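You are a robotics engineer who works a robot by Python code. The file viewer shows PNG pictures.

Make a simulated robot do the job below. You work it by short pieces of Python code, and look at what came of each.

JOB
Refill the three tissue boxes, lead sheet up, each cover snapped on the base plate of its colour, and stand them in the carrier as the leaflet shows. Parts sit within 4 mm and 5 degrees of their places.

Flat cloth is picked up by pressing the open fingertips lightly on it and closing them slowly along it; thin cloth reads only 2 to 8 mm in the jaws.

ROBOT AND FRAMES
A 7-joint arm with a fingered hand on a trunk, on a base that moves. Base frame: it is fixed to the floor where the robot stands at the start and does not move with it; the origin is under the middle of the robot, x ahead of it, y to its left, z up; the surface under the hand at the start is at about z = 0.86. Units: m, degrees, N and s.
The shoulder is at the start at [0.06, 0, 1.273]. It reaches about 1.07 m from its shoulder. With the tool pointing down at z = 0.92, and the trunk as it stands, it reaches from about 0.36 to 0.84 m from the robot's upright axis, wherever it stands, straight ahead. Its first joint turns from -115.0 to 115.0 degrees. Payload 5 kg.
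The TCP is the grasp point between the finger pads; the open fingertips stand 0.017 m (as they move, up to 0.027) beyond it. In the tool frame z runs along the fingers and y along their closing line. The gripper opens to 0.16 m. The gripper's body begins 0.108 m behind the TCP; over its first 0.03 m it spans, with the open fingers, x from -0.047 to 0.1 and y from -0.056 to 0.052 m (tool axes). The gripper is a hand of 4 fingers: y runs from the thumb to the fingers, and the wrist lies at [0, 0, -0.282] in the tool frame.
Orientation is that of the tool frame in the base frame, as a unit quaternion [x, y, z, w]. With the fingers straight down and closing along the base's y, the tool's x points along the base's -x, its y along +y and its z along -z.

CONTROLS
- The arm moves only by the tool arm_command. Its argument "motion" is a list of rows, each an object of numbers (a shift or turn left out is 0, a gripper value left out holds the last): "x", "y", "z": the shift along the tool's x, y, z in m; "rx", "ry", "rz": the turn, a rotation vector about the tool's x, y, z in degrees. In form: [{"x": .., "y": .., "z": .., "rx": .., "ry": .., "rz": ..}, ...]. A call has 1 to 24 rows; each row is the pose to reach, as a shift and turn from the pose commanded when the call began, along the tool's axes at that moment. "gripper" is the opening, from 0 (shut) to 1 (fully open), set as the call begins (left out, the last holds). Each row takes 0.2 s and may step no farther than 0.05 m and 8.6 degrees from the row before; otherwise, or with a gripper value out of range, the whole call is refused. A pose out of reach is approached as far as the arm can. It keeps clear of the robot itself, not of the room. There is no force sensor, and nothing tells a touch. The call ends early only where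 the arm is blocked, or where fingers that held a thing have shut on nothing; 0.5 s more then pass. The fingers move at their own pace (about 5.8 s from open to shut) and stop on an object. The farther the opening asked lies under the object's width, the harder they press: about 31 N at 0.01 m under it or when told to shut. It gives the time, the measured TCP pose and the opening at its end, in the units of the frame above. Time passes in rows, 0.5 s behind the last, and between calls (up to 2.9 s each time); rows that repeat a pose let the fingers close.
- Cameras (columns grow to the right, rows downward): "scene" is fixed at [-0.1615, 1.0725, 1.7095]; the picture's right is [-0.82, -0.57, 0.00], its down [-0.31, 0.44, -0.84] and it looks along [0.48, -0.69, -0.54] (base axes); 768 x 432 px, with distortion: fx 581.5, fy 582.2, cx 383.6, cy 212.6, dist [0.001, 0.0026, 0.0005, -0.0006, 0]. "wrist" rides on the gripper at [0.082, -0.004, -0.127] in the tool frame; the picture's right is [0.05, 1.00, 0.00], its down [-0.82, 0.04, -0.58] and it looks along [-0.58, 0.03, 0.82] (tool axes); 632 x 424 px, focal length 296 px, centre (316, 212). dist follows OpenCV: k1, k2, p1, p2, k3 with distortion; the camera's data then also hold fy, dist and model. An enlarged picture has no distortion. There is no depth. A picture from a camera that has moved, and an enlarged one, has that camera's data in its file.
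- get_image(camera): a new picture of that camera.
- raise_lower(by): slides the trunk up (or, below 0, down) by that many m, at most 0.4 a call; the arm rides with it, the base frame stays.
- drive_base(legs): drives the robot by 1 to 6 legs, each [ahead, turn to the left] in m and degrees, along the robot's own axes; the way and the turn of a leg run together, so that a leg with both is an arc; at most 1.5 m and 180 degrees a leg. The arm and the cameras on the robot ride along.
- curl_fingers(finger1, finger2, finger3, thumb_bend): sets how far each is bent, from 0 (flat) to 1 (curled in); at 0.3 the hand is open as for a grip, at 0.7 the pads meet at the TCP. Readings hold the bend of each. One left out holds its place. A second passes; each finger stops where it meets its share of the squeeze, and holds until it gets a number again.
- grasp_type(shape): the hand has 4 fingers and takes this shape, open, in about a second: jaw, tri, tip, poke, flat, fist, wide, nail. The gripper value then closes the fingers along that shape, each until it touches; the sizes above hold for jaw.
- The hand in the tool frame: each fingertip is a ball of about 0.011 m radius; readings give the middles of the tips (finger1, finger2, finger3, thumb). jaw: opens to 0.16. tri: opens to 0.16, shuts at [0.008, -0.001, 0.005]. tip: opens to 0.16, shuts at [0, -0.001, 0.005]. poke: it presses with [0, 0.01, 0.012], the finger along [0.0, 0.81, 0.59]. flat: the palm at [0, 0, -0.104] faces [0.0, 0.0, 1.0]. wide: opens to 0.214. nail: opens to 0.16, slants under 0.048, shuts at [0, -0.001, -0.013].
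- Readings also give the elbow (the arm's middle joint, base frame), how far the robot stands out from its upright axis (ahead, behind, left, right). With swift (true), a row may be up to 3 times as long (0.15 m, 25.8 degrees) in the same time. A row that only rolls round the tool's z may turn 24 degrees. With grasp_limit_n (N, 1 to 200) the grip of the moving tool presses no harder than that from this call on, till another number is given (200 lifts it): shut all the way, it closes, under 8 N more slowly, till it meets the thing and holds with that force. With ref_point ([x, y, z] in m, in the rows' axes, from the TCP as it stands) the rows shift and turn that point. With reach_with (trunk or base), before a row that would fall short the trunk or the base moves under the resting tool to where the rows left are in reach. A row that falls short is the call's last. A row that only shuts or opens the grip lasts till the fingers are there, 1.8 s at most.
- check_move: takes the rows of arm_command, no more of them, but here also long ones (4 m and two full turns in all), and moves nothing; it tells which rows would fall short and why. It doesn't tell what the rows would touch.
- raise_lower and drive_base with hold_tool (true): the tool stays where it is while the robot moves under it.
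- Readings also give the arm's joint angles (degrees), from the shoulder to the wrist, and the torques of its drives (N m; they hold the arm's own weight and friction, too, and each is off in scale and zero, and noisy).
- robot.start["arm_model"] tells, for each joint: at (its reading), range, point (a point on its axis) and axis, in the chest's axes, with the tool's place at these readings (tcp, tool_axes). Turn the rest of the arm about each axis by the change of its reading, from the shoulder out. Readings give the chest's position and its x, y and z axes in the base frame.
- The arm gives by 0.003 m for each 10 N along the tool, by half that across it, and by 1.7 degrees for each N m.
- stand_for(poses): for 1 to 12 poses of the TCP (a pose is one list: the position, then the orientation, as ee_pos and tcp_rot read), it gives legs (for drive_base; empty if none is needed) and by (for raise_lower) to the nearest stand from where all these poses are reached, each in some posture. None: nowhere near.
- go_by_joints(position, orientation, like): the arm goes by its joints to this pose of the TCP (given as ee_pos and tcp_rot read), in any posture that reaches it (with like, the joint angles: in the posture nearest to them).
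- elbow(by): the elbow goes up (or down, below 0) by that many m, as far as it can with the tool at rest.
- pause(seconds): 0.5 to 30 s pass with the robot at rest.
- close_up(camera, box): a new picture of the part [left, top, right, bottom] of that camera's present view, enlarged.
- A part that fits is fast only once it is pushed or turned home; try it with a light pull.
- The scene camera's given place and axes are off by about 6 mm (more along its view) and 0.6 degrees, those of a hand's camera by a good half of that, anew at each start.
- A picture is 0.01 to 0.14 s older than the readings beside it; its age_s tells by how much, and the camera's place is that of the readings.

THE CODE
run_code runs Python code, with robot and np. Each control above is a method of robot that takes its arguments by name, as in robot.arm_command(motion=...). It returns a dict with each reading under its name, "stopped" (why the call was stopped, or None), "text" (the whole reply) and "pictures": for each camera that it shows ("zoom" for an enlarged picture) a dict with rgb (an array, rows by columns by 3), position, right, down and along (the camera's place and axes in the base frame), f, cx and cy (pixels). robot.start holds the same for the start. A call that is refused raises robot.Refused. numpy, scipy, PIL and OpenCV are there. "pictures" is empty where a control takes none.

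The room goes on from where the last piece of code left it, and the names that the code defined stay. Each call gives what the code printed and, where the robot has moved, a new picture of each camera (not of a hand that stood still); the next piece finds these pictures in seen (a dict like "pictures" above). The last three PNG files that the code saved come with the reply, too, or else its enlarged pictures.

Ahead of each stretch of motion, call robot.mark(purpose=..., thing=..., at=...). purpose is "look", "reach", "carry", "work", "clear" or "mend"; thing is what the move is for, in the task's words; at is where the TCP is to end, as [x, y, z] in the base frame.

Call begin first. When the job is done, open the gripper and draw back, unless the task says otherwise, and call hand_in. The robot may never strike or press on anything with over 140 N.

Request:
begin()

```text
The code runs in /workdir/runs/start0.
t: 0.0
ee_pos: [0.4694, -0.4188, 1.0926]
tcp_rot: [0.0, 1.0, -0.001, 0.0]
gripper_width: 0.16
shape: jaw
bend: [0.3, 0.3, 0.3, 0.3]
fingertips: [[0.0307, 0.0898, 0.0067], [0.0004, 0.0898, 0.0069], [-0.0299, 0.089, 0.007], [-0.0002, -0.092, 0.004]]
joint angles: [56.7, 34.0, 15.1, 93.1, -27.6, 63.6, -145.2]
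joint torques: [2.17, -25.21, 1.47, -15.21, -0.17, 0.26, -0.21]
elbow: [0.2039, -0.2023, 1.5753]
trunk travel left (down, up): [-0.882, 0.108]
robot x, y, heading: [0.0002, 0.0027, 0.1]
stands out: [0.536, 0.302, 0.345, 0.526]
chest position: [-0.0005, -0.0009, 1.2729]
chest axes: [[1.0, 0.0, 0.0], [0.0, 1.0, 0.0001], [0.0, -0.0001, 1.0]]
at 0 s; pictures: scene, wrist
```

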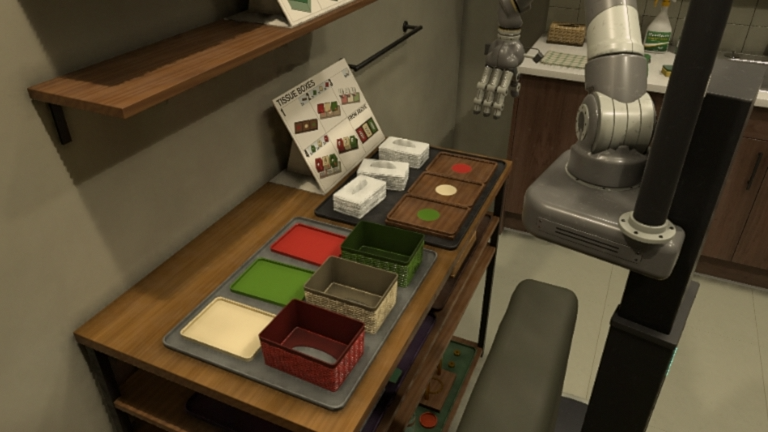

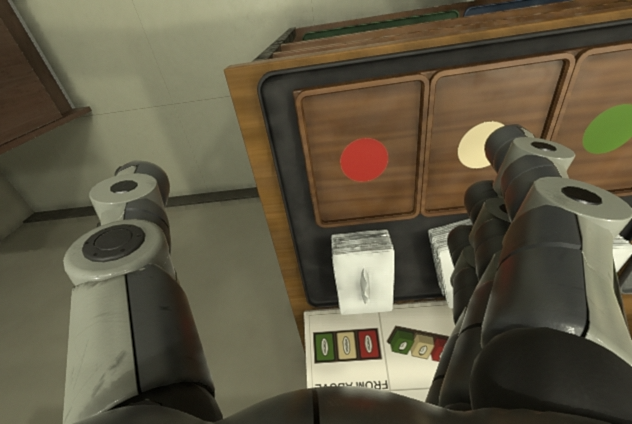

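```python
from PIL import Image
import json
print({k:v for k,v in robot.start.items() if k not in('pictures','text')})
for c,p in robot.start['pictures'].items():
    print(c,{k:v for k,v in p.items() if k!='rgb'})
def zoom(cam,box,name):
    r=robot.close_up(camera=cam,box=box)
    p=r['pictures']['zoom']
    Image.fromarray(p['rgb']).save(name)
    return p
z=zoom('scene',[262,50,402,200],'leaf.png')
print(z['rgb'].shape,{k:v for k,v in z.items() if k!='rgb'})
z2=zoom('scene',[150,200,450,420],'covers.png')
z3=zoom('scene',[310,120,520,260],'carrier.png')
```

```text
{'stopped': None, 't': 0.0, 'ee_pos': [0.4694, -0.4188, 1.0926], 'tcp_rot': [0.0, 1.0, -0.001, 0.0], 'gripper_width': 0.16, 'shape': 'jaw', 'bend': [0.3, 0.3, 0.3, 0.3], 'fingertips': [[0.0307, 0.0898, 0.0067], [0.0004, 0.0898, 0.0069], [-0.0299, 0.089, 0.007], [-0.0002, -0.092, 0.004]], 'joint angles': [56.7, 34.0, 15.1, 93.1, -27.6, 63.6, -145.2], 'joint torques': [2.17, -25.21, 1.47, -15.21, -0.17, 0.26, -0.21], 'elbow': [0.2039, -0.2023, 1.5753], 'trunk travel left (down, up)': [-0.882, 0.108], 'robot x, y, heading': [0.0002, 0.0027, 0.1], 'stands out': [0.536, 0.302, 0.345, 0.526], 'chest position': [-0.0005, -0.0009, 1.2729], 'chest axes': [[1.0, 0.0, 0.0], [0.0, 1.0, 0.0001], [0.0, -0.0001, 1.0]], 'arm_model': {'at': [56.72, 34.0, 15.12, 93.05, -27.59, 63.64, -145.24], 'range': [[-112.0, 112.0], [-18.0, 155.0], [-147.0, 147.0], [2.0, 147.0], [-164.0, 164.0], [-164.0, 164.0], [-172.0, 172.0]], 'point': [[0.0599, 0.0001, -0.0999], [0.0599, 0.0001, 0.0001], [0.0956, -0.0541, 0.0963], [0.2046, -0.2015, 0.2995], [0.2987, -0.284, 0.2577], [0.4698, -0.4178, 0.1019], [0.4697, -0.4178, 0.0319]], 'axis': [[0.0, -0.0001, -1.0], [0.836, 0.5487, 0.0], [0.3068, -0.4674, 0.8291], [0.6883, 0.7106, 0.1459], [0.6401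, -0.5003, -0.5831], [0.7115, 0.4935, -0.5002], [0.0, 0.0, -1.0]], 'slides': [False, False, False, False, False, False, False], 'tcp': [0.4697, -0.4178, -0.1799], 'tool_axes': [[-1.0, 0.0001, 0.0], [0.0001, 1.0, 0.0], [0.0, 0.0, -1.0]]}}
scene {'position': array([-0.1615,  1.0725,  1.7095]), 'right': array([-0.8195, -0.5731,  0.    ]), 'down': array([-0.3085,  0.4412, -0.8427]), 'along': array([ 0.4829, -0.6906, -0.5384]), 'f': 581.5, 'cx': 383.6, 'cy': 212.6, 'fy': 582.2, 'dist': array([ 0.001 ,  0.0026,  0.0005, -0.0006,  0.    ]), 'model': 'radial', 'age_s': 0.056}
wrist {'position': array([ 0.3889, -0.4228,  1.2206]), 'right': array([-5.240e-02,  9.987e-01, -7.000e-04]), 'down': array([0.8155, 0.0432, 0.5772]), 'along': array([ 0.5764,  0.0297, -0.8167]), 'f': 295.5, 'cx': 316.0, 'cy': 212.0, 'age_s': 0.031}
(435, 768, 3) {'position': array([-0.1615,  1.0725,  1.7095]), 'right': array([-0.8195, -0.5731,  0.    ]), 'down': array([-0.3085,  0.4412, -0.8427]), 'along': array([ 0.4829, -0.6906, -0.5384]), 'f': 1688.6, 'cx': 533.6, 'cy': 471.7, 'age_s': 0.056}
at 0 s; pictures: leaf.png, covers.png, carrier.png
```

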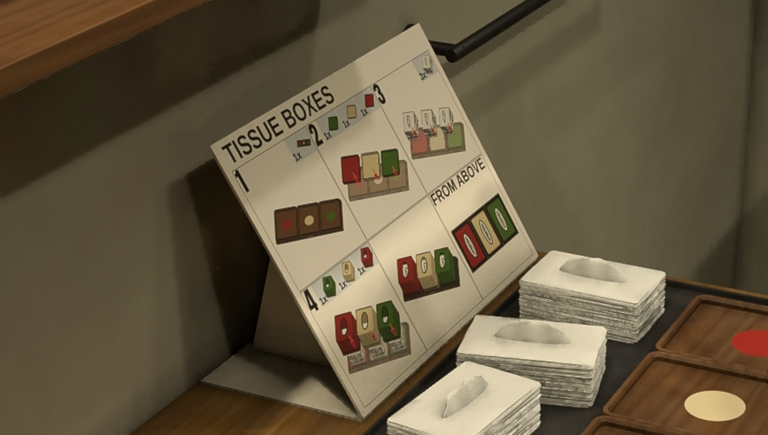

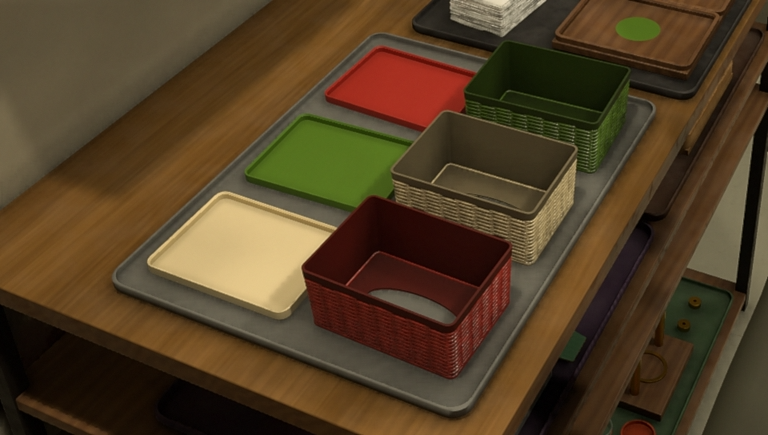

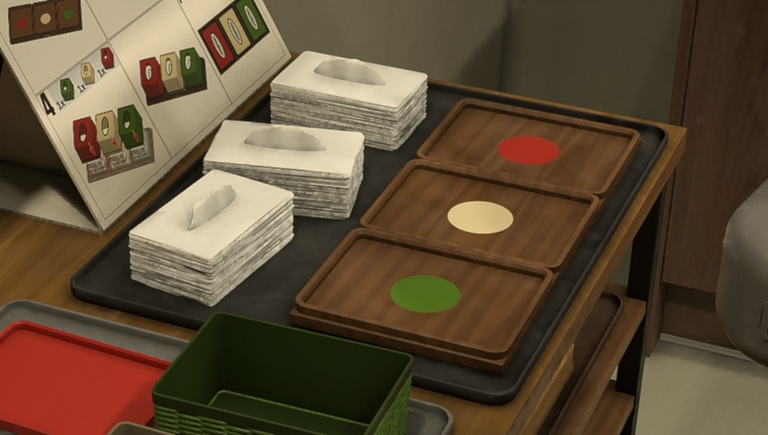

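```python
z=zoom('scene',[270,75,385,140],'l1.png')
z=zoom('scene',[285,115,400,190],'l2.png')
z=zoom('wrist',[295,300,455,400],'l3.png')
```

```text
at 0 s; pictures: l1.png, l2.png, l3.png
```

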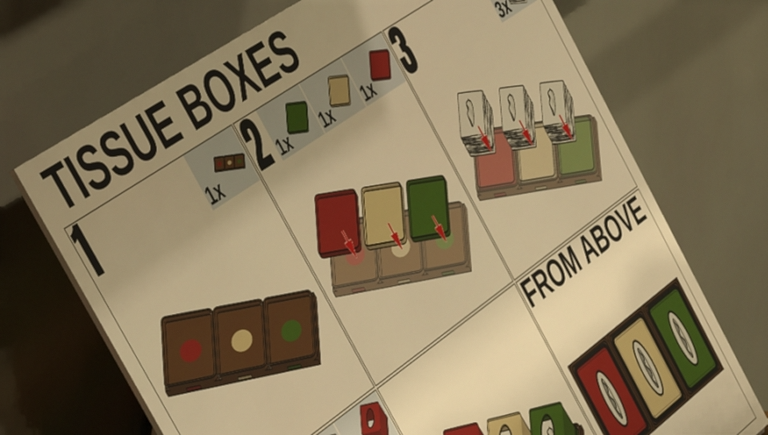

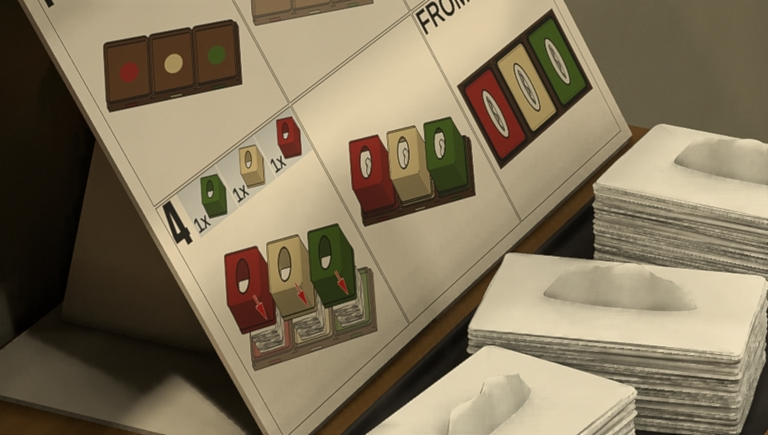

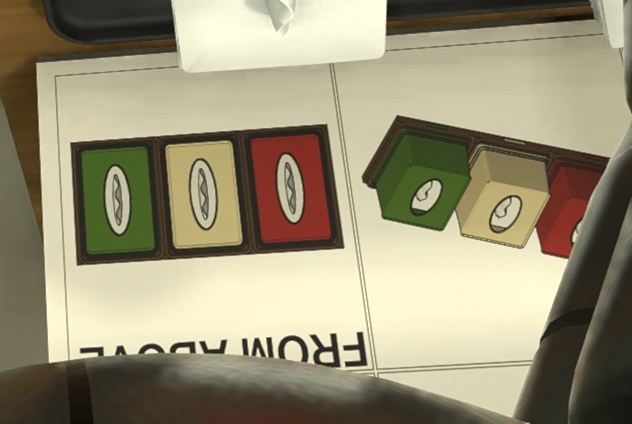

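```python
import cv2
from scipy.spatial.transform import Rotation as R
def ray(p,u,v):
    fy=p.get('fy',p['f'])
    d=np.array(p['right'])*(u-p['cx'])/p['f']+np.array(p['down'])*(v-p['cy'])/fy+np.array(p['along'])
    return d/np.linalg.norm(d)
def unp(p,u,v,z):
    d=ray(p,u,v);o=np.array(p['position']);return o+d*(z-o[2])/d[2]
def proj(p,X):
    X=np.atleast_2d(X)-np.array(p['position']);fy=p.get('fy',p['f'])
    w=X@np.array(p['along'])
    return np.stack([p['cx']+p['f']*(X@np.array(p['right']))/w,p['cy']+fy*(X@np.array(p['down']))/w],1)
def tri(obs):
    A=np.zeros((3,3));b=np.zeros(3)
    for p,u,v in obs:
        d=ray(p,u,v);M=np.eye(3)-np.outer(d,d);A+=M;b+=M@np.array(p['position'])
    X=np.linalg.solve(A,b)
    return X,[np.round(proj(p,X)[0]-[u,v],1) for p,u,v in obs]
np.set_printoptions(precision=4,suppress=True)
S0=robot.start['pictures']['scene'];W0=robot.start['pictures']['wrist']
zA=zoom('scene',[245,290,375,395],'a.png')
zB=zoom('scene',[170,285,298,365],'b.png')
zC=zoom('scene',[375,175,503,247],'c.png')
for z in (zA,zB,zC):print(z['rgb'].shape,z['f'],z['cx'],z['cy'])
```

```text
(435, 768, 3) 2414.9 689.4 -321.1
(435, 768, 3) 3165.2 1197.5 -393.0
(435, 768, 3) 3488.4 51.3 226.9
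at 0 s; pictures: a.png, b.png, c.png
```

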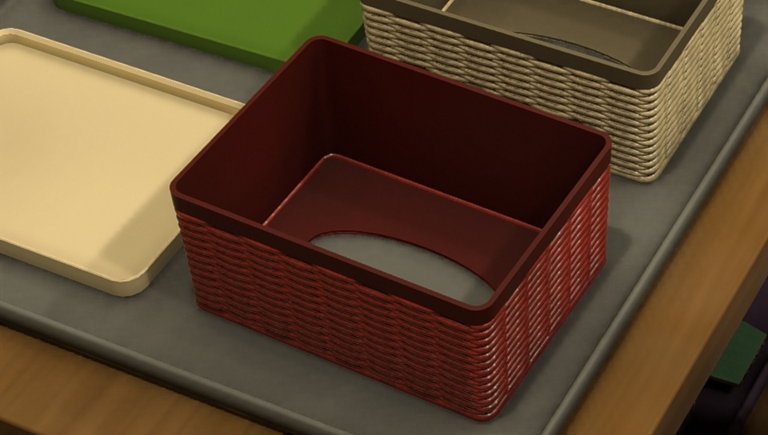

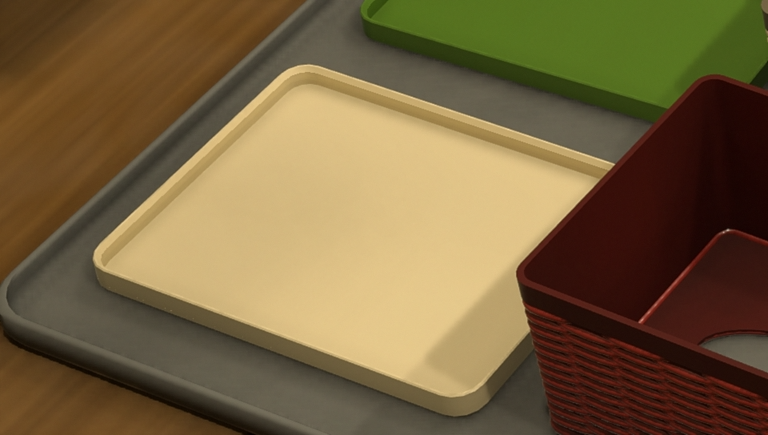

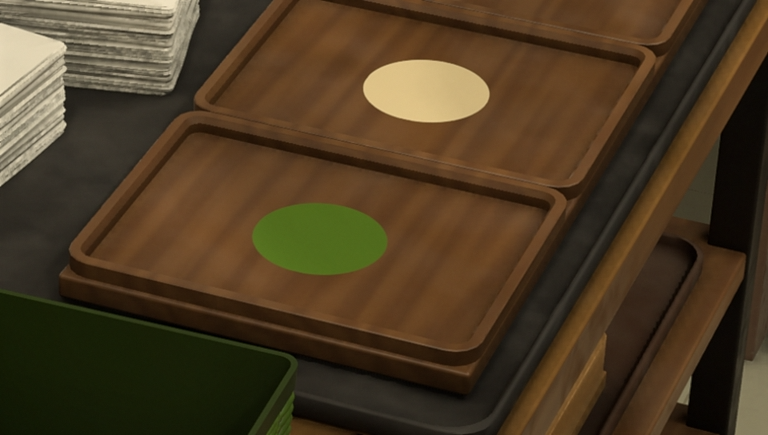

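```python
wA=zoom('wrist',[280,60,460,240],'wa.png')
wB=zoom('wrist',[410,30,632,230],'wb.png')
zD=zoom('scene',[390,135,518,207],'d.png')
for z in (wA,wB,zD):print(z['rgb'].shape,z['f'],z['cx'],z['cy'])
print('cream plate top corners')
for uv in [(301,61),(88,260),(465,403)]:print(unp(zB,*uv,0.872))
print('red cover')
for uv in [(196,305),(490,423),(607,262)]:print(unp(zA,*uv,0.864))
for h in (0.93,0.94,0.95):
  print(h,[unp(zA,*uv,h) for uv in [(167,190),(488,316),(615,138),(317,33)]])
```

```text
(424, 632, 3) 696.0 188.8 358.0
(424, 632, 3) 626.4 -37.9 385.8
(435, 768, 3) 3486.2 -38.4 466.6
cream plate top corners
[0.6906 0.4818 0.872 ]
[0.6693 0.6037 0.872 ]
[0.5026 0.5735 0.872 ]
red cover
[0.4756 0.5596 0.864 ]
[0.3211 0.535  0.864 ]
[0.3358 0.4291 0.864 ]
0.93 [array([0.4855, 0.5578, 0.93  ]), array([0.32  , 0.5331, 0.93  ]), array([0.34  , 0.4152, 0.93  ]), array([0.5027, 0.4395, 0.93  ])]
0.94 [array([0.4772, 0.5644, 0.94  ]), array([0.3138, 0.54  , 0.94  ]), array([0.3336, 0.4237, 0.94  ]), array([0.4942, 0.4477, 0.94  ])]
0.95 [array([0.4689, 0.571 , 0.95  ]), array([0.3076, 0.5469, 0.95  ]), array([0.3272, 0.4321, 0.95  ]), array([0.4856, 0.4558, 0.95  ])]
at 0 s; pictures: wa.png, wb.png, d.png
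```

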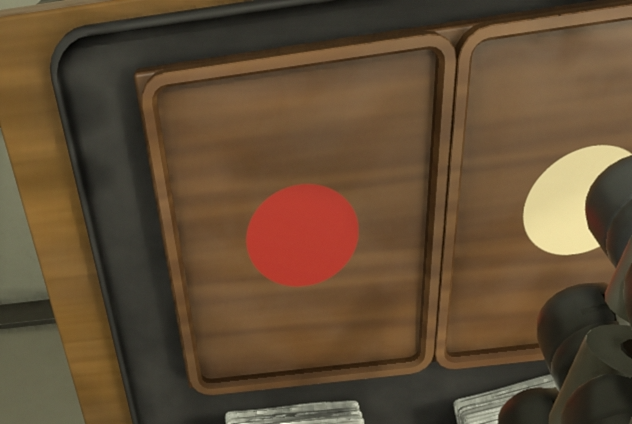

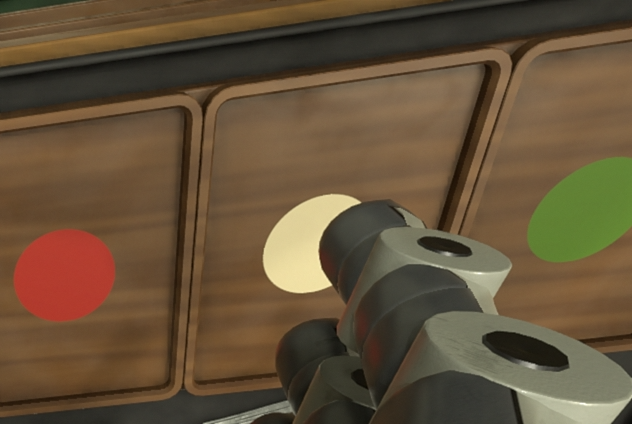

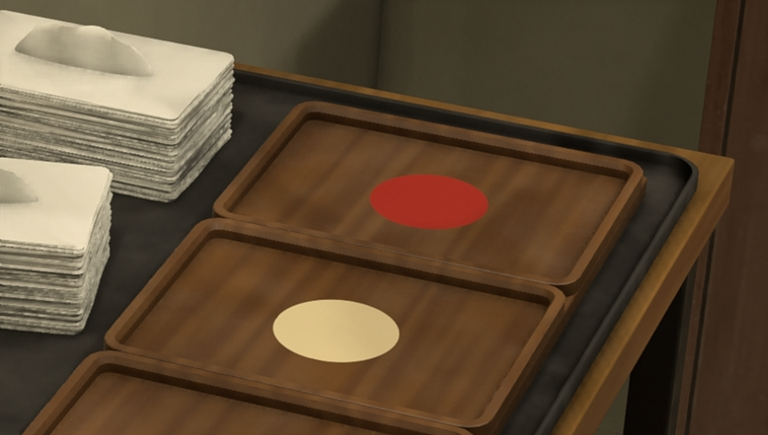

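```python
print('red dot',tri([(zD,429,201),(wA,303,235)]))
print('cream dot',tri([(zD,336,330),(wB,318,243)]))
print('green dot',tri([(zC,320,238),(wB,591,209)]))
print('table corner',tri([(zD,734,159),(W0,224,68)]))
def ortho(p,z,x0,x1,y0,y1,res=0.001,grid=0.05,name=None):
    # up = +x, left=+y
    xs=np.arange(x1,x0,-res);ys=np.arange(y1,y0,-res)
    X,Y=np.meshgrid(xs,ys,indexing='ij')
    uv=proj(p,np.stack([X.ravel(),Y.ravel(),np.full(X.size,z)],1)).astype(np.float32)
    im=cv2.remap(np.ascontiguousarray(p['rgb']),uv[:,0].reshape(X.shape),uv[:,1].reshape(X.shape),cv2.INTER_CUBIC)
    if grid:
        for x in np.arange(np.ceil(x0/grid)*grid,x1,grid):
            r=int(round((x1-x)/res))
            if 0<=r<im.shape[0]: im[r,::4]=[0,255,255];cv2.putText(im,'%.2f'%x,(0,r-2),0,0.35,(0,255,255))
        for y in np.arange(np.ceil(y0/grid)*grid,y1,grid):
            c=int(round((y1-y)/res))
            if 0<=c<im.shape[1]: im[::4,c]=[0,255,255];cv2.putText(im,'%.2f'%y,(c+1,10),0,0.35,(0,255,255))
    if name:Image.fromarray(im).save(name)
    return im
ortho(S0,0.868,0.2,0.95,-0.5,0.7,0.00125,0.1,'o1.png');
ortho(W0,0.876,0.4,0.9,-0.5,0.1,0.0007,0.05,'o2.png');
```

```text
red dot (array([ 0.5476, -0.3523,  0.8673]), [array([-6.1, -4.1]), array([-0.7, -7.2])])
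cream dot (array([ 0.5187, -0.2073,  0.87  ]), [array([-5.7, -3.8]), array([-0.2, -5.8])])
green dot (array([ 0.4899, -0.0628,  0.8728]), [array([-5.6, -3.9]), array([ 0.1, -5.7])])
table corner (array([ 0.4543, -0.5275,  0.8425]), [array([-3.4, -0.6]), array([-0.7, -1.8])])
at 0 s; pictures: o1.png, o2.png
```

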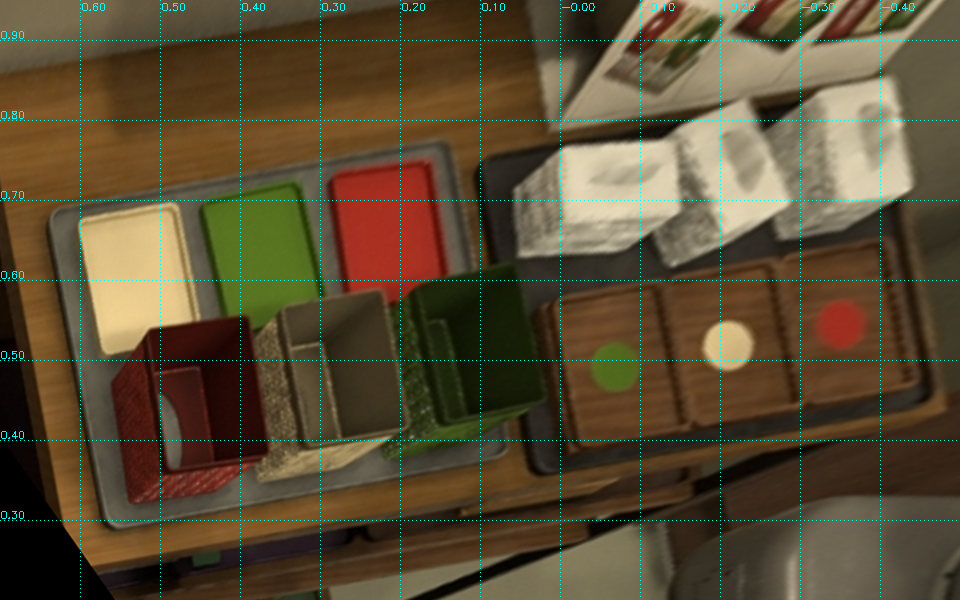

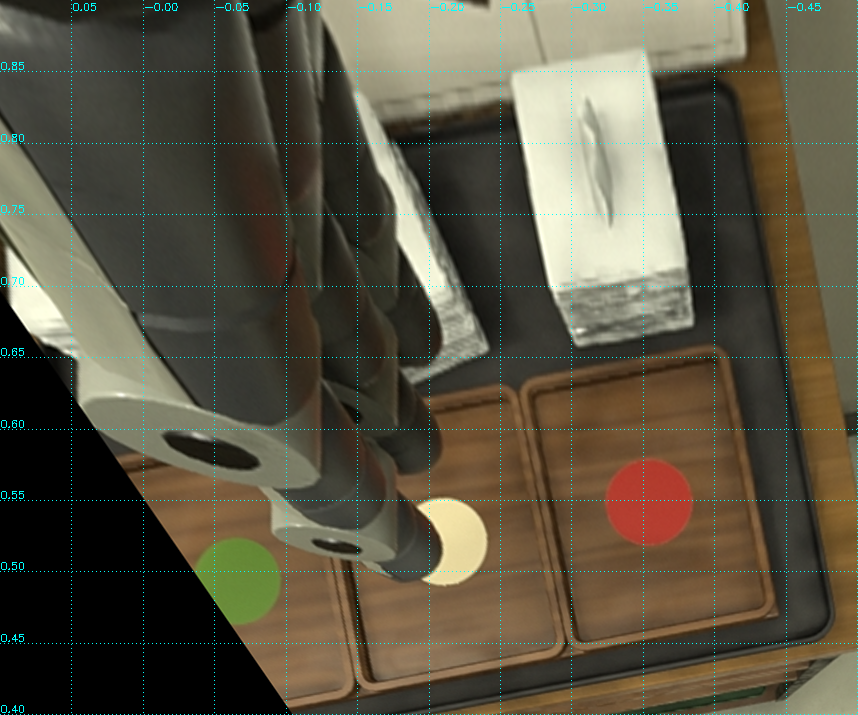

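```python
zH=zoom('scene',[450,0,560,125],'h.png')
zE=zoom('scene',[262,212,390,284],'e.png')
zF=zoom('scene',[222,248,350,320],'f.png')
for z in (zH,zE,zF):print(z['rgb'].shape,z['f'],z['cx'],z['cy'])
```

```text
(435, 768, 3) 2025.4 -39.3 740.1
(435, 768, 3) 3490.6 729.5 5.5
(435, 768, 3) 3490.6 969.5 -210.2
at 0 s; pictures: h.png, e.png, f.png
```

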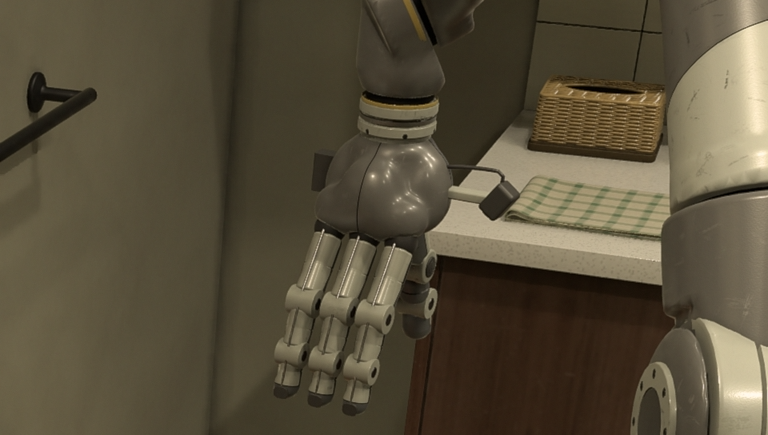

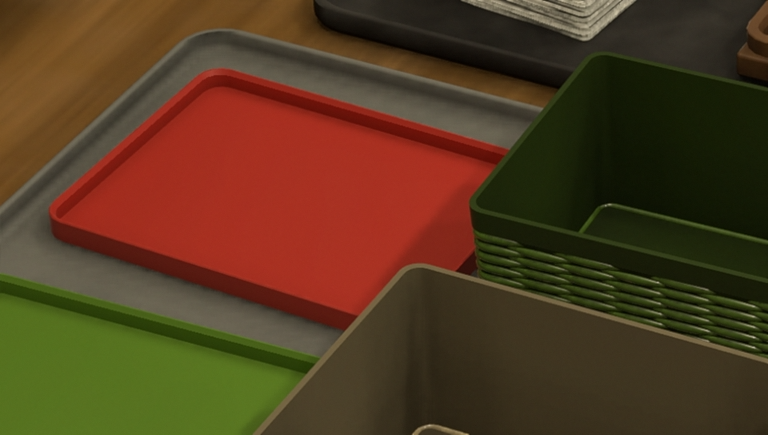

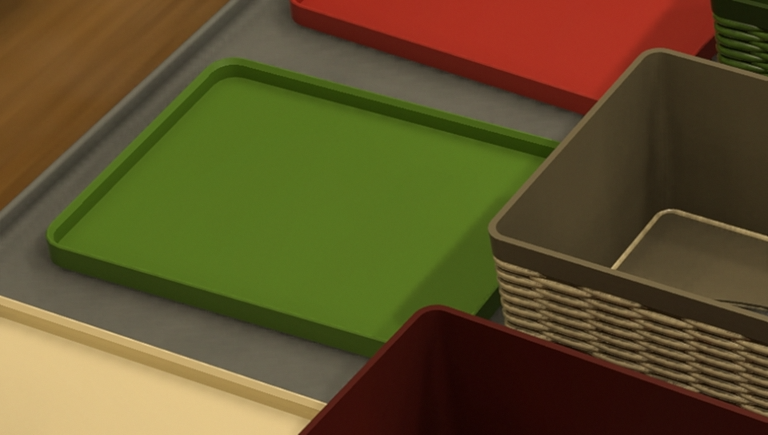

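```python
zG=zoom('scene',[320,215,448,292],'g.png')
zI=zoom('scene',[290,252,418,338],'i.png')
zJ=zoom('scene',[315,135,443,222],'j.png')
for z in (zG,zI,zJ):print(z['rgb'].shape,z['f'],z['cx'],z['cy'])
```

```text
(435, 768, 3) 3291.8 381.6 -13.9
(435, 768, 3) 2947.4 533.8 -199.5
(435, 768, 3) 2911.8 407.0 388.1
at 0 s; pictures: g.png, i.png, j.png
```

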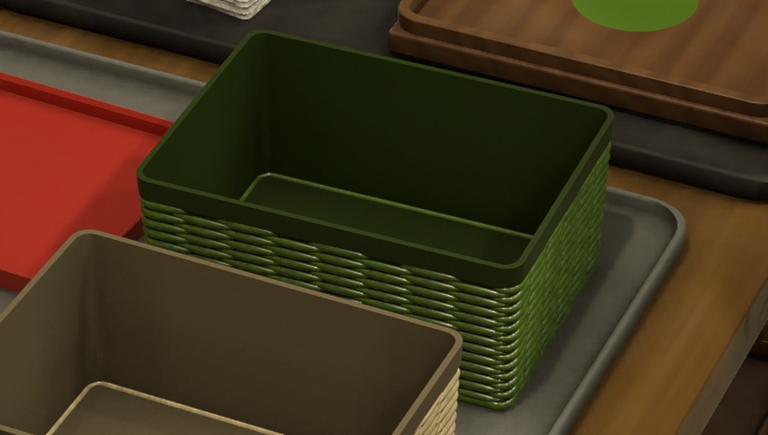

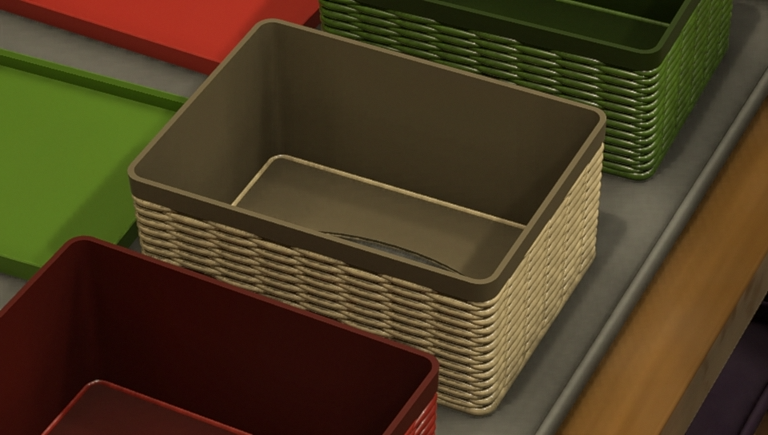

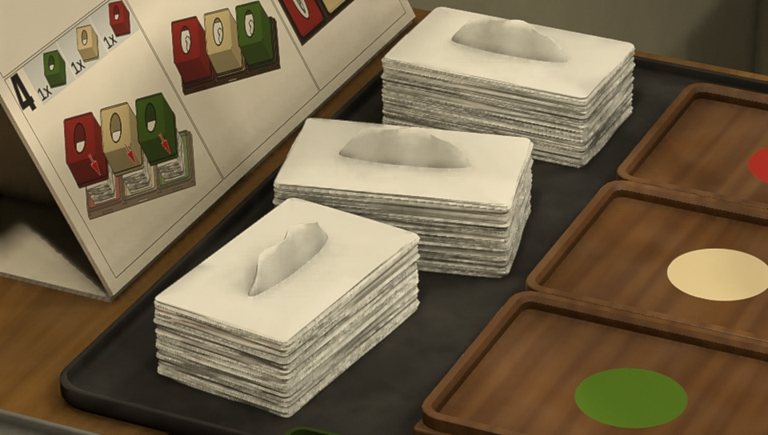

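```python
st=robot.start
def T_of(r):
    T=np.eye(4);T[:3,:3]=R.from_quat(r['tcp_rot']).as_matrix();T[:3,3]=r['ee_pos'];return T
def in_tool(p,T):
    q=dict(p);Rm=T[:3,:3]
    q['position']=Rm.T@(np.array(p['position'])-T[:3,3])
    for k in('right','down','along'):q[k]=Rm.T@np.array(p[k])
    return q
Wt=in_tool(W0,T_of(st));print({k:Wt[k] for k in('position','right','down','along')})
def unpx(p,u,v,x):
    d=ray(p,u,v);o=np.array(p['position']);return o+d*(x-o[0])/d[0]
for uv in[(114,240),(124,186)]:print('thumb',unpx(Wt,*uv,0.015))
print('thumb tip',proj(Wt,[0,-0.092,0.004]),'f1 tip',proj(Wt,[0.0307,0.0898,0.0067]))
for uv in[(582,195),(545,146)]:print('f1',unpx(Wt,*uv,0.045))
a=zoom('wrist',[40,140,240,424],'a.png');b=zoom('wrist',[420,110,632,424],'b.png')
# shelf
for z in(1.3,1.35,1.4,1.45):print(z,[unp(S0,*uv,z) for uv in[(30,88),(125,108),(365,0)]])
print('table',[unp(S0,*uv,0.86) for uv in[(75,332),(270,183),(511,161),(355,431)]])
```

```text
{'position': array([ 0.0805, -0.0043, -0.128 ]), 'right': array([ 0.0524,  0.9987, -0.0013]), 'down': array([-0.8155,  0.042 , -0.5773]), 'along': array([-0.5764,  0.0313,  0.8166])}
thumb [ 0.015  -0.0658 -0.0555]
thumb [ 0.015  -0.0798 -0.0224]
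thumb tip [[136.4462 184.2172]] f1 tip [[506.1542 142.7617]]
f1 [ 0.045   0.064  -0.0655]
f1 [ 0.045   0.0756 -0.0332]
1.3 [array([1.0362, 0.5732, 1.3   ]), array([0.7938, 0.5276, 1.3   ]), array([ 0.9423, -0.4069,  1.3   ])]
1.35 [array([0.89  , 0.6342, 1.35  ]), array([0.6771, 0.5941, 1.35  ]), array([ 0.8075, -0.2263,  1.35  ])]
1.4 [array([0.7437, 0.6952, 1.4   ]), array([0.5605, 0.6606, 1.4   ]), array([ 0.6727, -0.0457,  1.4   ])]
1.45 [array([0.5975, 0.7561, 1.45  ]), array([0.4438, 0.7272, 1.45  ]), array([0.538, 0.135, 1.45 ])]
table [array([0.8592, 0.719 , 0.86  ]), array([0.9676, 0.0421, 0.86  ]), array([ 0.4443, -0.4943,  0.86  ]), array([0.2436, 0.5785, 0.86  ])]
at 0 s; pictures: a.png, b.png
```

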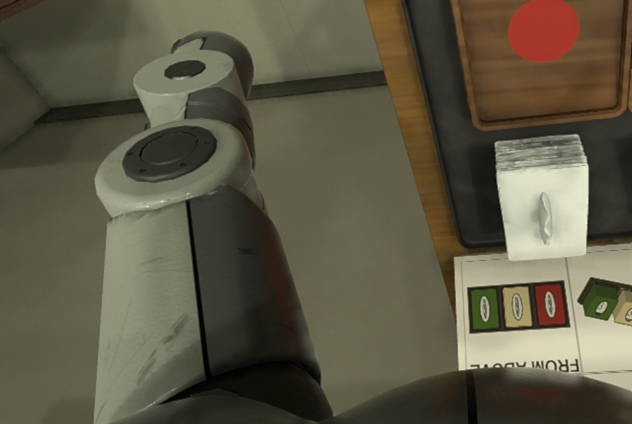

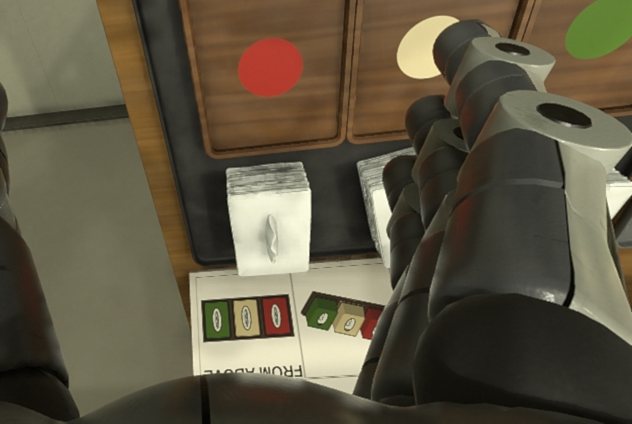

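```python
import inspect
try: print(inspect.signature(robot.arm_command), robot.arm_command.__doc__)
except Exception as e: print(e)
from scipy.optimize import least_squares
from scipy.ndimage import map_coordinates, gaussian_filter
def rrect(L,W,r,n=14,nc=3):
    # points, outward normals (2D)
    P=[];N=[];a,b=L/2-r,W/2-r
    t=(np.arange(n)+.5)/n*2-1
    cs=[(a,b),(-a,b),(-a,-b),(a,-b)]
    for k in range(4):
        ang=k*np.pi/2;nx,ny=np.cos(ang),np.sin(ang)
        for s in t:
            if k%2==0:P.append((nx*L/2,nx*s*b))
            else:P.append((-ny*s*a,ny*W/2))
            N.append((nx,ny))
        for s in (np.arange(nc)+.5)/nc:
            g=ang+s*np.pi/2;P.append((cs[k][0]+r*np.cos(g),cs[k][1]+r*np.sin(g)));N.append((np.cos(g),np.sin(g)))
    return np.array(P),np.array(N)
def ring(T,L,W,r,z,n=14):
    P,N=rrect(L,W,r,n)
    X=np.c_[P,np.full(len(P),z)]@T[:3,:3].T+T[:3,3]
    Nn=np.c_[N,np.zeros(len(P))]@T[:3,:3].T
    Tn=np.c_[-N[:,1],N[:,0],np.zeros(len(P))]@T[:3,:3].T
    return X,Nn,Tn
def Txy(x,y,z,yaw):
    T=np.eye(4);T[:3,:3]=R.from_euler('z',yaw,degrees=True).as_matrix();T[:3,3]=[x,y,z];return T
def facing(p,X,N): 
    d=np.array(p['position'])-X;d/=np.linalg.norm(d,axis=1)[:,None];return (d*N).sum(1)
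_sm={}
def smooth(p):
    k=id(p['rgb'])
    if k not in _sm:_sm[k]=(p['rgb'],gaussian_filter(np.sqrt(p['rgb'].astype(np.float32)+4)*16,(0.9,0.9,0)))
    return _sm[k][1]
def find_edges(p,X,Tn,w,thr=2.0):
    uv=proj(p,X);t=proj(p,X+Tn*1e-3)-uv;t/=np.linalg.norm(t,axis=1)[:,None]+1e-12;n=np.c_[-t[:,1],t[:,0]]
    s=np.arange(-w-1,w+1.01,0.25);im=smooth(p);H,Wd=im.shape[:2]
    prof=0
    for o in(-2,-1,0,1,2):
        Q=uv[:,None,:]+n[:,None,:]*s[None,:,None]+t[:,None,:]*o
        prof=prof+np.stack([map_coordinates(im[...,c],[Q[...,1]-.5,Q[...,0]-.5],order=1,mode='nearest') for c in range(3)],-1)/5
    g=np.linalg.norm(prof[:,8:]-prof[:,:-8],axis=2)/2;ss=s[4:-4]
    k=np.argmax(g*np.exp(-(ss/(1.2*w))**2),1);gm=g[np.arange(len(k)),k]
    for _ in range(6):
        i=np.arange(len(k));kl=np.maximum(k-1,0);kr=np.minimum(k+1,len(ss)-1)
        k=np.where(g[i,kl]>g[i,k],kl,np.where(g[i,kr]>g[i,k],kr,k))
    ok=(gm>thr)&(k>0)&(k<len(ss)-1)&(uv[:,0]>3)&(uv[:,0]<Wd-3)&(uv[:,1]>3)&(uv[:,1]<H-3)&(((X-np.array(p['position']))@np.array(p['along']))>0.02)
    if 'mask' in p:
        ok&=p['mask'][np.clip(uv[:,1].astype(int),0,H-1),np.clip(uv[:,0].astype(int),0,Wd-1)]==0
    return uv+n*ss[k][:,None],n,ok
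def vis(p,X,N,mode):
    f=facing(p,X,N)
    return {'all':f>-9,'front':f>0.12,'back':f<-0.12,'notfront':f<0.0}[mode]
def fit(model,x0,pics,ws=(10,6,3,2),free=None,camf=None,prior=None,verbose=True):
    x=dict(x0);free=free or list(x)
    camf=camf or (lambda p,x:p)
    for w in ws:
        obs=[];cur=model(x)
        for p in pics:
            q=camf(p,x)
            for ci,(X,N,Tn,mode) in enumerate(cur):
                e,n,ok=find_edges(q,X,Tn,w);ok&=vis(q,X,N,mode)
                if ok.any():obs.append((p,ci,ok,e[ok],n[ok]))
        def res(v):
            y=dict(x);y.update(zip(free,v));cur=model(y);qs={id(p):camf(p,y) for p in pics}
            r=[((proj(qs[id(p)],cur[ci][0][ok])-e)*n).sum(1) for p,ci,ok,e,n in obs]
            if prior:r.append(np.array([(y[k]-m)/s for k,(m,s) in prior.items()]))
            return np.concatenate(r)
        s=least_squares(res,[x[k] for k in free],loss='cauchy',f_scale=max(w/4,0.6),x_scale='jac')
        x.update(zip(free,s.x))
    if verbose:print('n',len(s.fun),'med',round(float(np.median(abs(s.fun))),2),{k:round(float(x[k]),4) for k in free})
    return x
def overlay(p,curves,name,sc=1):
    im=cv2.resize(p['rgb'],None,fx=sc,fy=sc,interpolation=cv2.INTER_CUBIC).copy()
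    for X,N,Tn,mode in curves:
        for u,v in proj(p,X)[vis(p,X,N,mode)]:
            if abs(u)<5000 and abs(v)<5000:cv2.circle(im,(int(round((u*sc-.5)*16)),int(round((v*sc-.5)*16))),14,(0,255,255),-1,cv2.LINE_AA,4)
    Image.fromarray(im).save(name)
def cover_up(x):
    T=Txy(x['x'],x['y'],x['z'],x['yaw'])
    return [(*ring(T,x['L'],x['W'],x['r'],x['H']),'all'),(*ring(T,x['L']-2*x['t'],x['W']-2*x['t'],x['r']-x['t'],x['H']),'all'),
            (*ring(T,x['L']-2*x['tp'],x['W']-2*x['tp'],x['r'],0),'front')]
cr=fit(cover_up,dict(x=0.405,y=0.494,z=0.864,yaw=9.5,L=0.165,W=0.118,r=0.009,H=0.076,t=0.003,tp=0.003),[zA],free=['x','y','yaw','L','W','r','H','tp'])
overlay(zA,cover_up(cr),'a.png')
def plate(x):
    T=Txy(x['x'],x['y'],x['z'],x['yaw'])
    return [(*ring(T,x['L'],x['W'],x['r'],x['H']),'all'),(*ring(T,x['L']-2*x['t'],x['W']-2*x['t'],x['r']-x['t'],x['H']),'back'),
            (*ring(T,x['L'],x['W'],x['r'],0),'front'),(*ring(T,x['L']-2*x['t'],x['W']-2*x['t'],x['r']-x['t'],x['fl']),'back')]
pc=fit(plate,dict(x=0.5966,y=0.5277,z=0.863,yaw=10,L=0.169,W=0.123,r=0.011,H=0.009,t=0.003,fl=0.003),[zB],free=['x','y','yaw','L','W','r','H','t','fl'],ws=(5,4,3,2))
overlay(zB,plate(pc),'b.png')
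```

```text
(**given) None
n 163 med 0.43 {'x': 0.4033, 'y': 0.4965, 'yaw': 8.726, 'L': 0.1648, 'W': 0.12, 'r': 0.0086, 'H': 0.0792, 'tp': 0.0075}
n 145 med 0.22 {'x': 0.5973, 'y': 0.5283, 'yaw': 10.7349, 'L': 0.1715, 'W': 0.1265, 'r': 0.0121, 'H': 0.0095, 't': 0.0041, 'fl': 0.0033}
at 0 s; pictures: a.png, b.png
```

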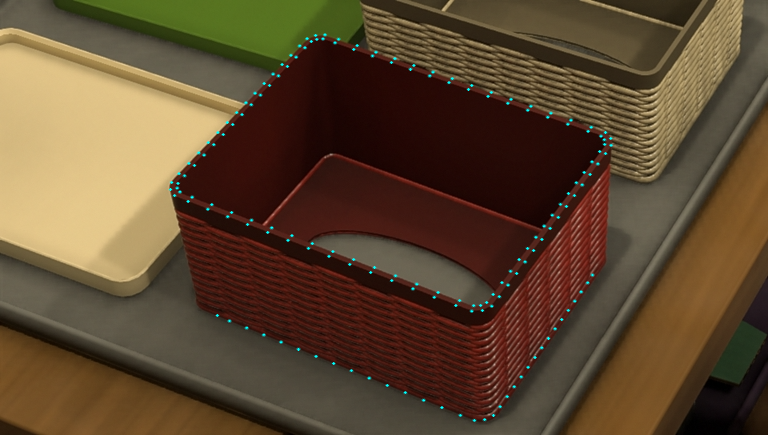

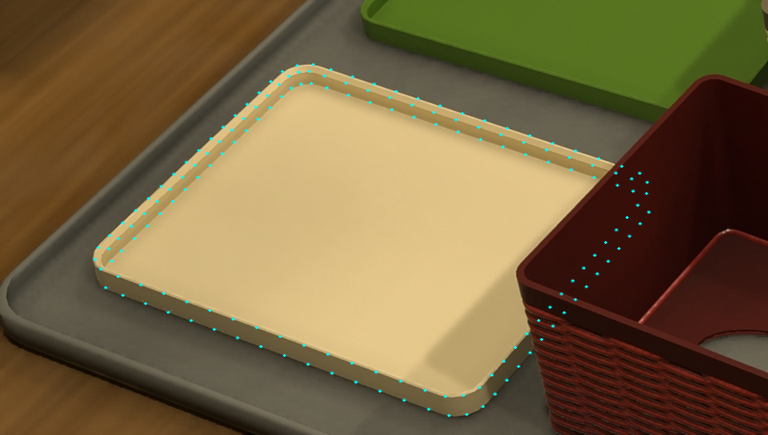

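```python
pr=fit(plate,{**pc,'x':0.6545,'y':0.2125,'yaw':9},[zE],free=['x','y','yaw'],ws=(8,5,3,2));overlay(zE,plate(pr),'a.png')
pg=fit(plate,{**pc,'x':0.627,'y':0.370,'yaw':12},[zF],free=['x','y','yaw'],ws=(8,5,3,2));overlay(zF,plate(pg),'b.png')
cc=fit(cover_up,{**cr,'x':0.433,'y':0.338,'yaw':10},[zI],free=['x','y','yaw'],ws=(14,8,5,3,2))
cg=fit(cover_up,{**cr,'x':0.463,'y':0.182,'yaw':12},[zG],free=['x','y','yaw'],ws=(14,8,5,3,2));overlay(zG,cover_up(cg),'c.png')
AM=st['arm_model']
def fk(q,full=False):
    T=np.eye(4);pts=[]
    for i in range(7):
        a=np.array(AM['axis'][i]);a=a/np.linalg.norm(a);p=np.array(AM['point'][i])
        pts.append(T[:3,:3]@p+T[:3,3])
        M=np.eye(4);M[:3,:3]=R.from_rotvec(a*np.radians(q[i]-AM['at'][i])).as_matrix();M[:3,3]=p-M[:3,:3]@p
        T=T@M
    E=np.eye(4);E[:3,:3]=np.array(AM['tool_axes']).T;E[:3,3]=AM['tcp']
    return (T@E,pts) if full else T@E
def pose(p,yaw,pitch=90,roll=0):
    # pitch: tool z below the horizontal, pointing along heading yaw
    T=np.eye(4);T[:3,:3]=(R.from_euler('z',yaw,degrees=True)*R.from_euler('y',90+pitch,degrees=True)*R.from_euler('z',roll,degrees=True)).as_matrix();T[:3,3]=p;return T
def pq(T):return [float(v) for v in np.r_[T[:3,3],R.from_matrix(T[:3,:3]).as_quat()]]
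print(pose([0,0,0],0))
print(robot.stand_for(poses=[pq(pose(p,10)) for p in [(0.597,0.528,0.885),(0.597,0.528,1.0),(0.655,0.213,0.885),(0.55,-0.354,0.89),(0.49,-0.066,0.89),(0.73,-0.335,0.9),(0.73,-0.335,1.0)]])['text'])
```

```text
n 117 med 0.32 {'x': 0.6533, 'y': 0.2156, 'yaw': 8.1525}
n 122 med 0.43 {'x': 0.6253, 'y': 0.372, 'yaw': 12.5078}
n 145 med 0.54 {'x': 0.4318, 'y': 0.3411, 'yaw': 10.613}
n 140 med 0.75 {'x': 0.46, 'y': 0.1862, 'yaw': 12.4058}
[[-1.  0.  0.  0.]
 [ 0.  1.  0.  0.]
 [-0.  0. -1.  0.]
 [ 0.  0.  0.  1.]]
legs: None
by: None
at 0 s; pictures: scene, wrist, a.png, b.png, c.png
```

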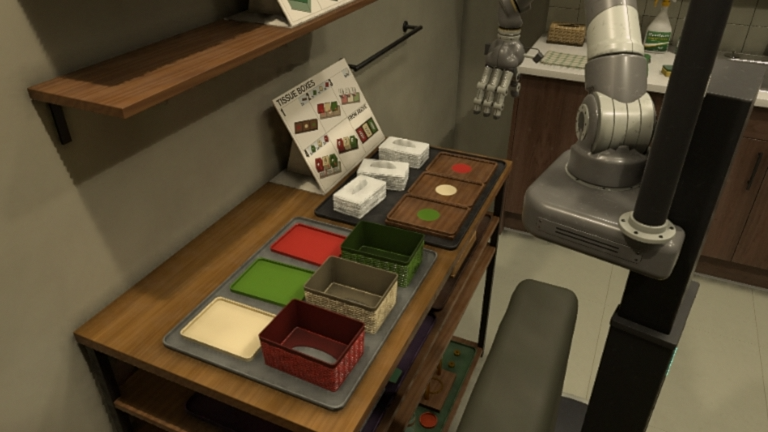

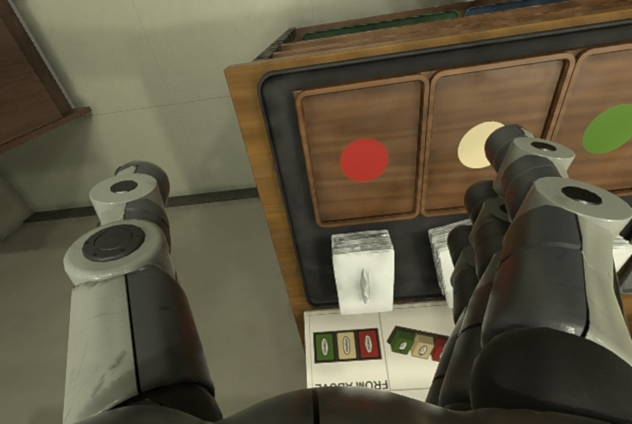

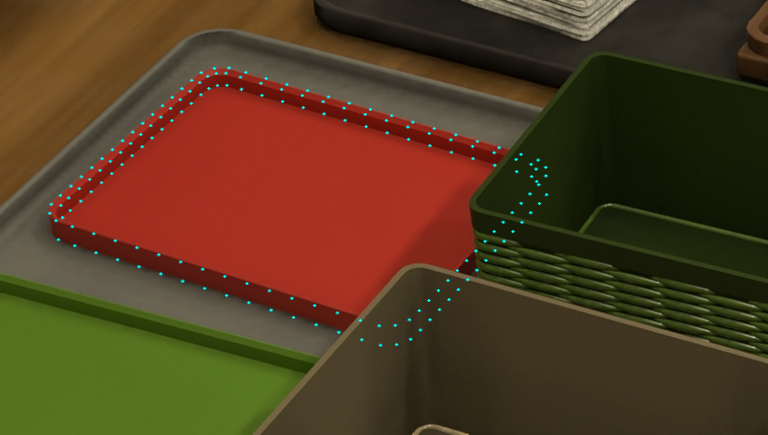

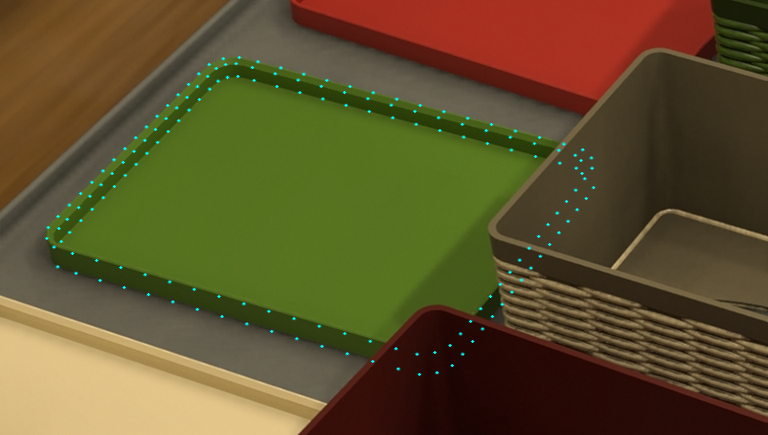

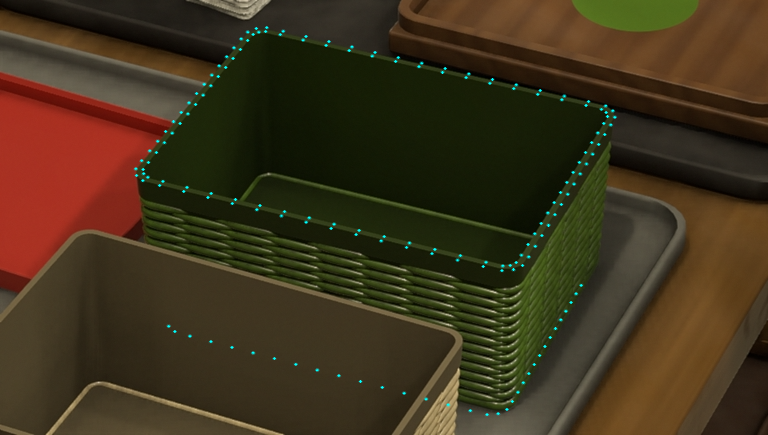

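```python
from scipy.spatial.transform import Slerp
last=st
CMD=T_of(st)
def rows_of(Ts,T0=None):
    T0=CMD if T0 is None else T0;out=[]
    for T in Ts:
        D=np.linalg.inv(T0)@T;rv=R.from_matrix(D[:3,:3]).as_rotvec(degrees=True)
        out.append({k:round(float(v),5) for k,v in zip(('x','y','z','rx','ry','rz'),np.r_[D[:3,3],rv])})
    return out
def chk(Ts):
    r=robot.check_move(motion=rows_of(Ts));print(r['text'][:900]);return r
chk([pose(p,10) for p in [(0.62,0.21,1.0),(0.653,0.216,0.885),(0.653,0.216,0.98),(0.55,-0.354,0.98),(0.55,-0.354,0.9),(0.55,-0.354,1.0),(0.597,0.528,1.0),(0.597,0.528,0.885),(0.597,0.528,1.0),(0.73,-0.335,1.0),(0.73,-0.335,0.9)]])
def ik(T,q0,chest=np.array([0,0,1.273]),w=0.002):
    lo,hi=np.array(AM['range']).T
    def f(q):
        F=fk(q);return np.r_[(F[:3,3]+chest-T[:3,3])*100,R.from_matrix(F[:3,:3]@T[:3,:3].T).as_rotvec()*30,(q-q0)*w]
    s=least_squares(f,np.clip(q0,lo+.01,hi-.01),bounds=(lo,hi));return s.x,np.linalg.norm(s.fun[:6])
P=np.array(AM['point']);print(np.linalg.norm(P[3]-P[1]),np.linalg.norm(P[5]-P[3]))
```

```text
every row is in reach
fingertips at the last pose, as now bent (base frame): [[0.685, -0.25, 0.894], [0.715, -0.245, 0.894], [0.744, -0.24, 0.894], [0.746, -0.424, 0.897]]
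0.3888714569108923 0.3951739996507867
at 0 s; pictures: scene, wrist
```

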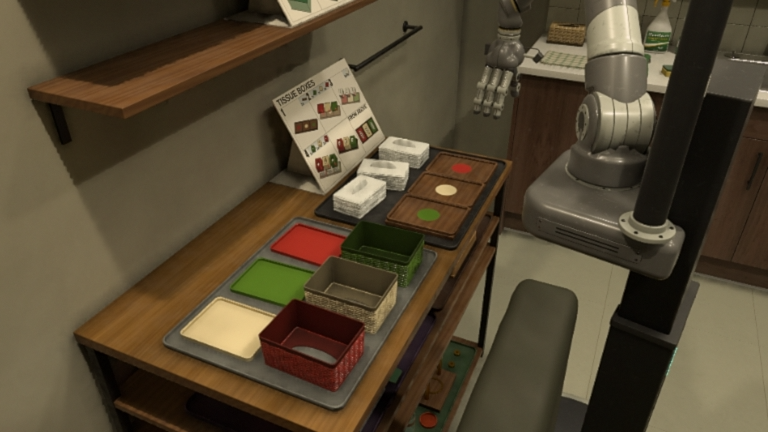

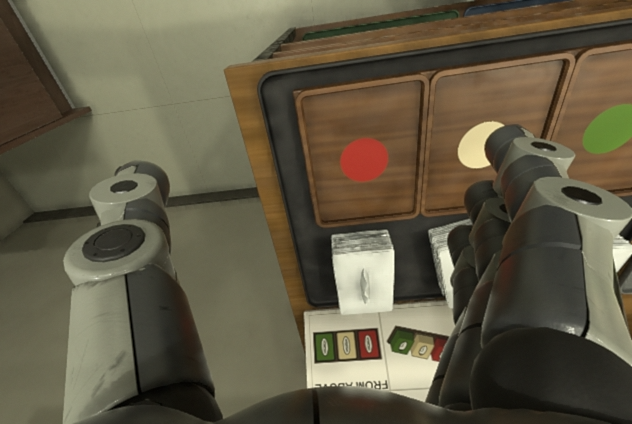

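```python
from scipy.ndimage import gaussian_filter1d
def path(Ts,v=0.042,w=7.5,blend=0.03,acc=2.0,dec=2.5,T0=None):
    Ts=[CMD if T0 is None else T0]+list(Ts)
    Pp=np.array([T[:3,3] for T in Ts]);Rs=R.from_matrix([T[:3,:3] for T in Ts])
    d=[max(np.linalg.norm(Pp[i+1]-Pp[i])/v,np.degrees((Rs[i+1]*Rs[i].inv()).magnitude())/w,1e-3) for i in range(len(Ts)-1)]
    s=np.r_[0,np.cumsum(d)];M=600;ss=np.linspace(0,s[-1],M)
    X=np.stack([np.interp(ss,s,Pp[:,k]) for k in range(3)],1);Q=Slerp(s,Rs)(np.clip(ss,0,s[-1])).as_quat()
    for i in range(1,M):
        if Q[i]@Q[i-1]<0:Q[i]*=-1
    Y=np.c_[X,Q]
    if len(Ts)>2 and blend>0:
        sg=min(blend/v/s[-1]*M*0.6,M/5)
        Z=np.r_[2*Y[0]-Y[:0:-1],Y,2*Y[-1]-Y[-2::-1]];Y=gaussian_filter1d(Z,sg,axis=0)[M-1:2*M-1]
    for n in range(1,200):
        i=np.arange(n)+.5;sp=np.minimum(1,np.minimum((i+.3)/acc,(n-i+.1)/dec))
        if sp.sum()>=s[-1]:break
    tt=np.cumsum(sp)/sp.sum()*s[-1];out=[]
    for t in tt:
        y=np.array([np.interp(t,ss,Y[:,k]) for k in range(7)]);T=np.eye(4);T[:3,3]=y[:3];T[:3,:3]=R.from_quat(y[3:]).as_matrix();out.append(T)
    out[-1]=Ts[-1].copy()
    return out
LOG=[]
def show(r):
    T=T_of(r);D=np.linalg.inv(CMD)@T
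    print('t',r['t'],'stopped',r['stopped'],'pos',r['ee_pos'],'err mm',np.round((T[:3,3]-CMD[:3,3])*1000,1),'rot err',np.round(R.from_matrix(D[:3,:3]).as_rotvec(degrees=True),2),'w',r['gripper_width'])
    print('  tips',r['fingertips'],'bend',r['bend']);print('  q',r['joint angles'],'tau',r['joint torques'],'chest',r['chest position'],'elbow',r['elbow'])
def send(Ts,**kw):
    global CMD,last
    for i in range(0,len(Ts),24):
        part=Ts[i:i+24]
        r=robot.arm_command(motion=rows_of(part),**kw);last=r
        CMD=part[-1].copy();LOG.append((CMD.copy(),r));show(r)
        if r['stopped']:
            print(r['text'][:600]);CMD=T_of(r);raise RuntimeError('stopped')
    return r
def go(Ts,v=0.042,w=7.5,blend=0.03,**kw):
    return send(path(Ts,v,w,blend),**kw)
def mark(purpose,thing,T):robot.mark(purpose=purpose,thing=thing,at=[round(float(a),4) for a in T[:3,3]])
def U(yaw):return np.array([np.cos(np.radians(yaw)),np.sin(np.radians(yaw)),0])
def V(yaw):return U(yaw+90)
Z=np.array([0,0,1.])
h=pose(np.array([pr['x'],pr['y'],0.965])-0.02*U(8.2),8.2)
mark('reach','red base plate',pose([pr['x'],pr['y'],0.886],8.2))
r=go([pose([0.62,0.18,1.02],8.2),h],gripper=0.89)
print(list(r['pictures']))
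```

```text
t 4.3 stopped None pos [0.6352, 0.2146, 0.9658] err mm [1.7 1.8 0.8] rot err [0.22 0.13 0.18] w 0.1422
  tips [[0.0288, 0.0824, 0.0071], [-0.0003, 0.082, 0.0071], [-0.0297, 0.0822, 0.0067], [-0.0002, -0.0848, 0.0043]] bend [0.34, 0.34, 0.34, 0.35]
  q [-6.9, 49.5, 19.5, 88.4, -35.0, 53.5, -77.4] tau [1.91, -28.92, 3.25, -12.92, -0.04, 0.24, -0.12] chest [-0.0007, -0.0006, 1.2729] elbow [0.3734, 0.049, 1.4963]
[]
at 4 s; pictures: scene, wrist
```

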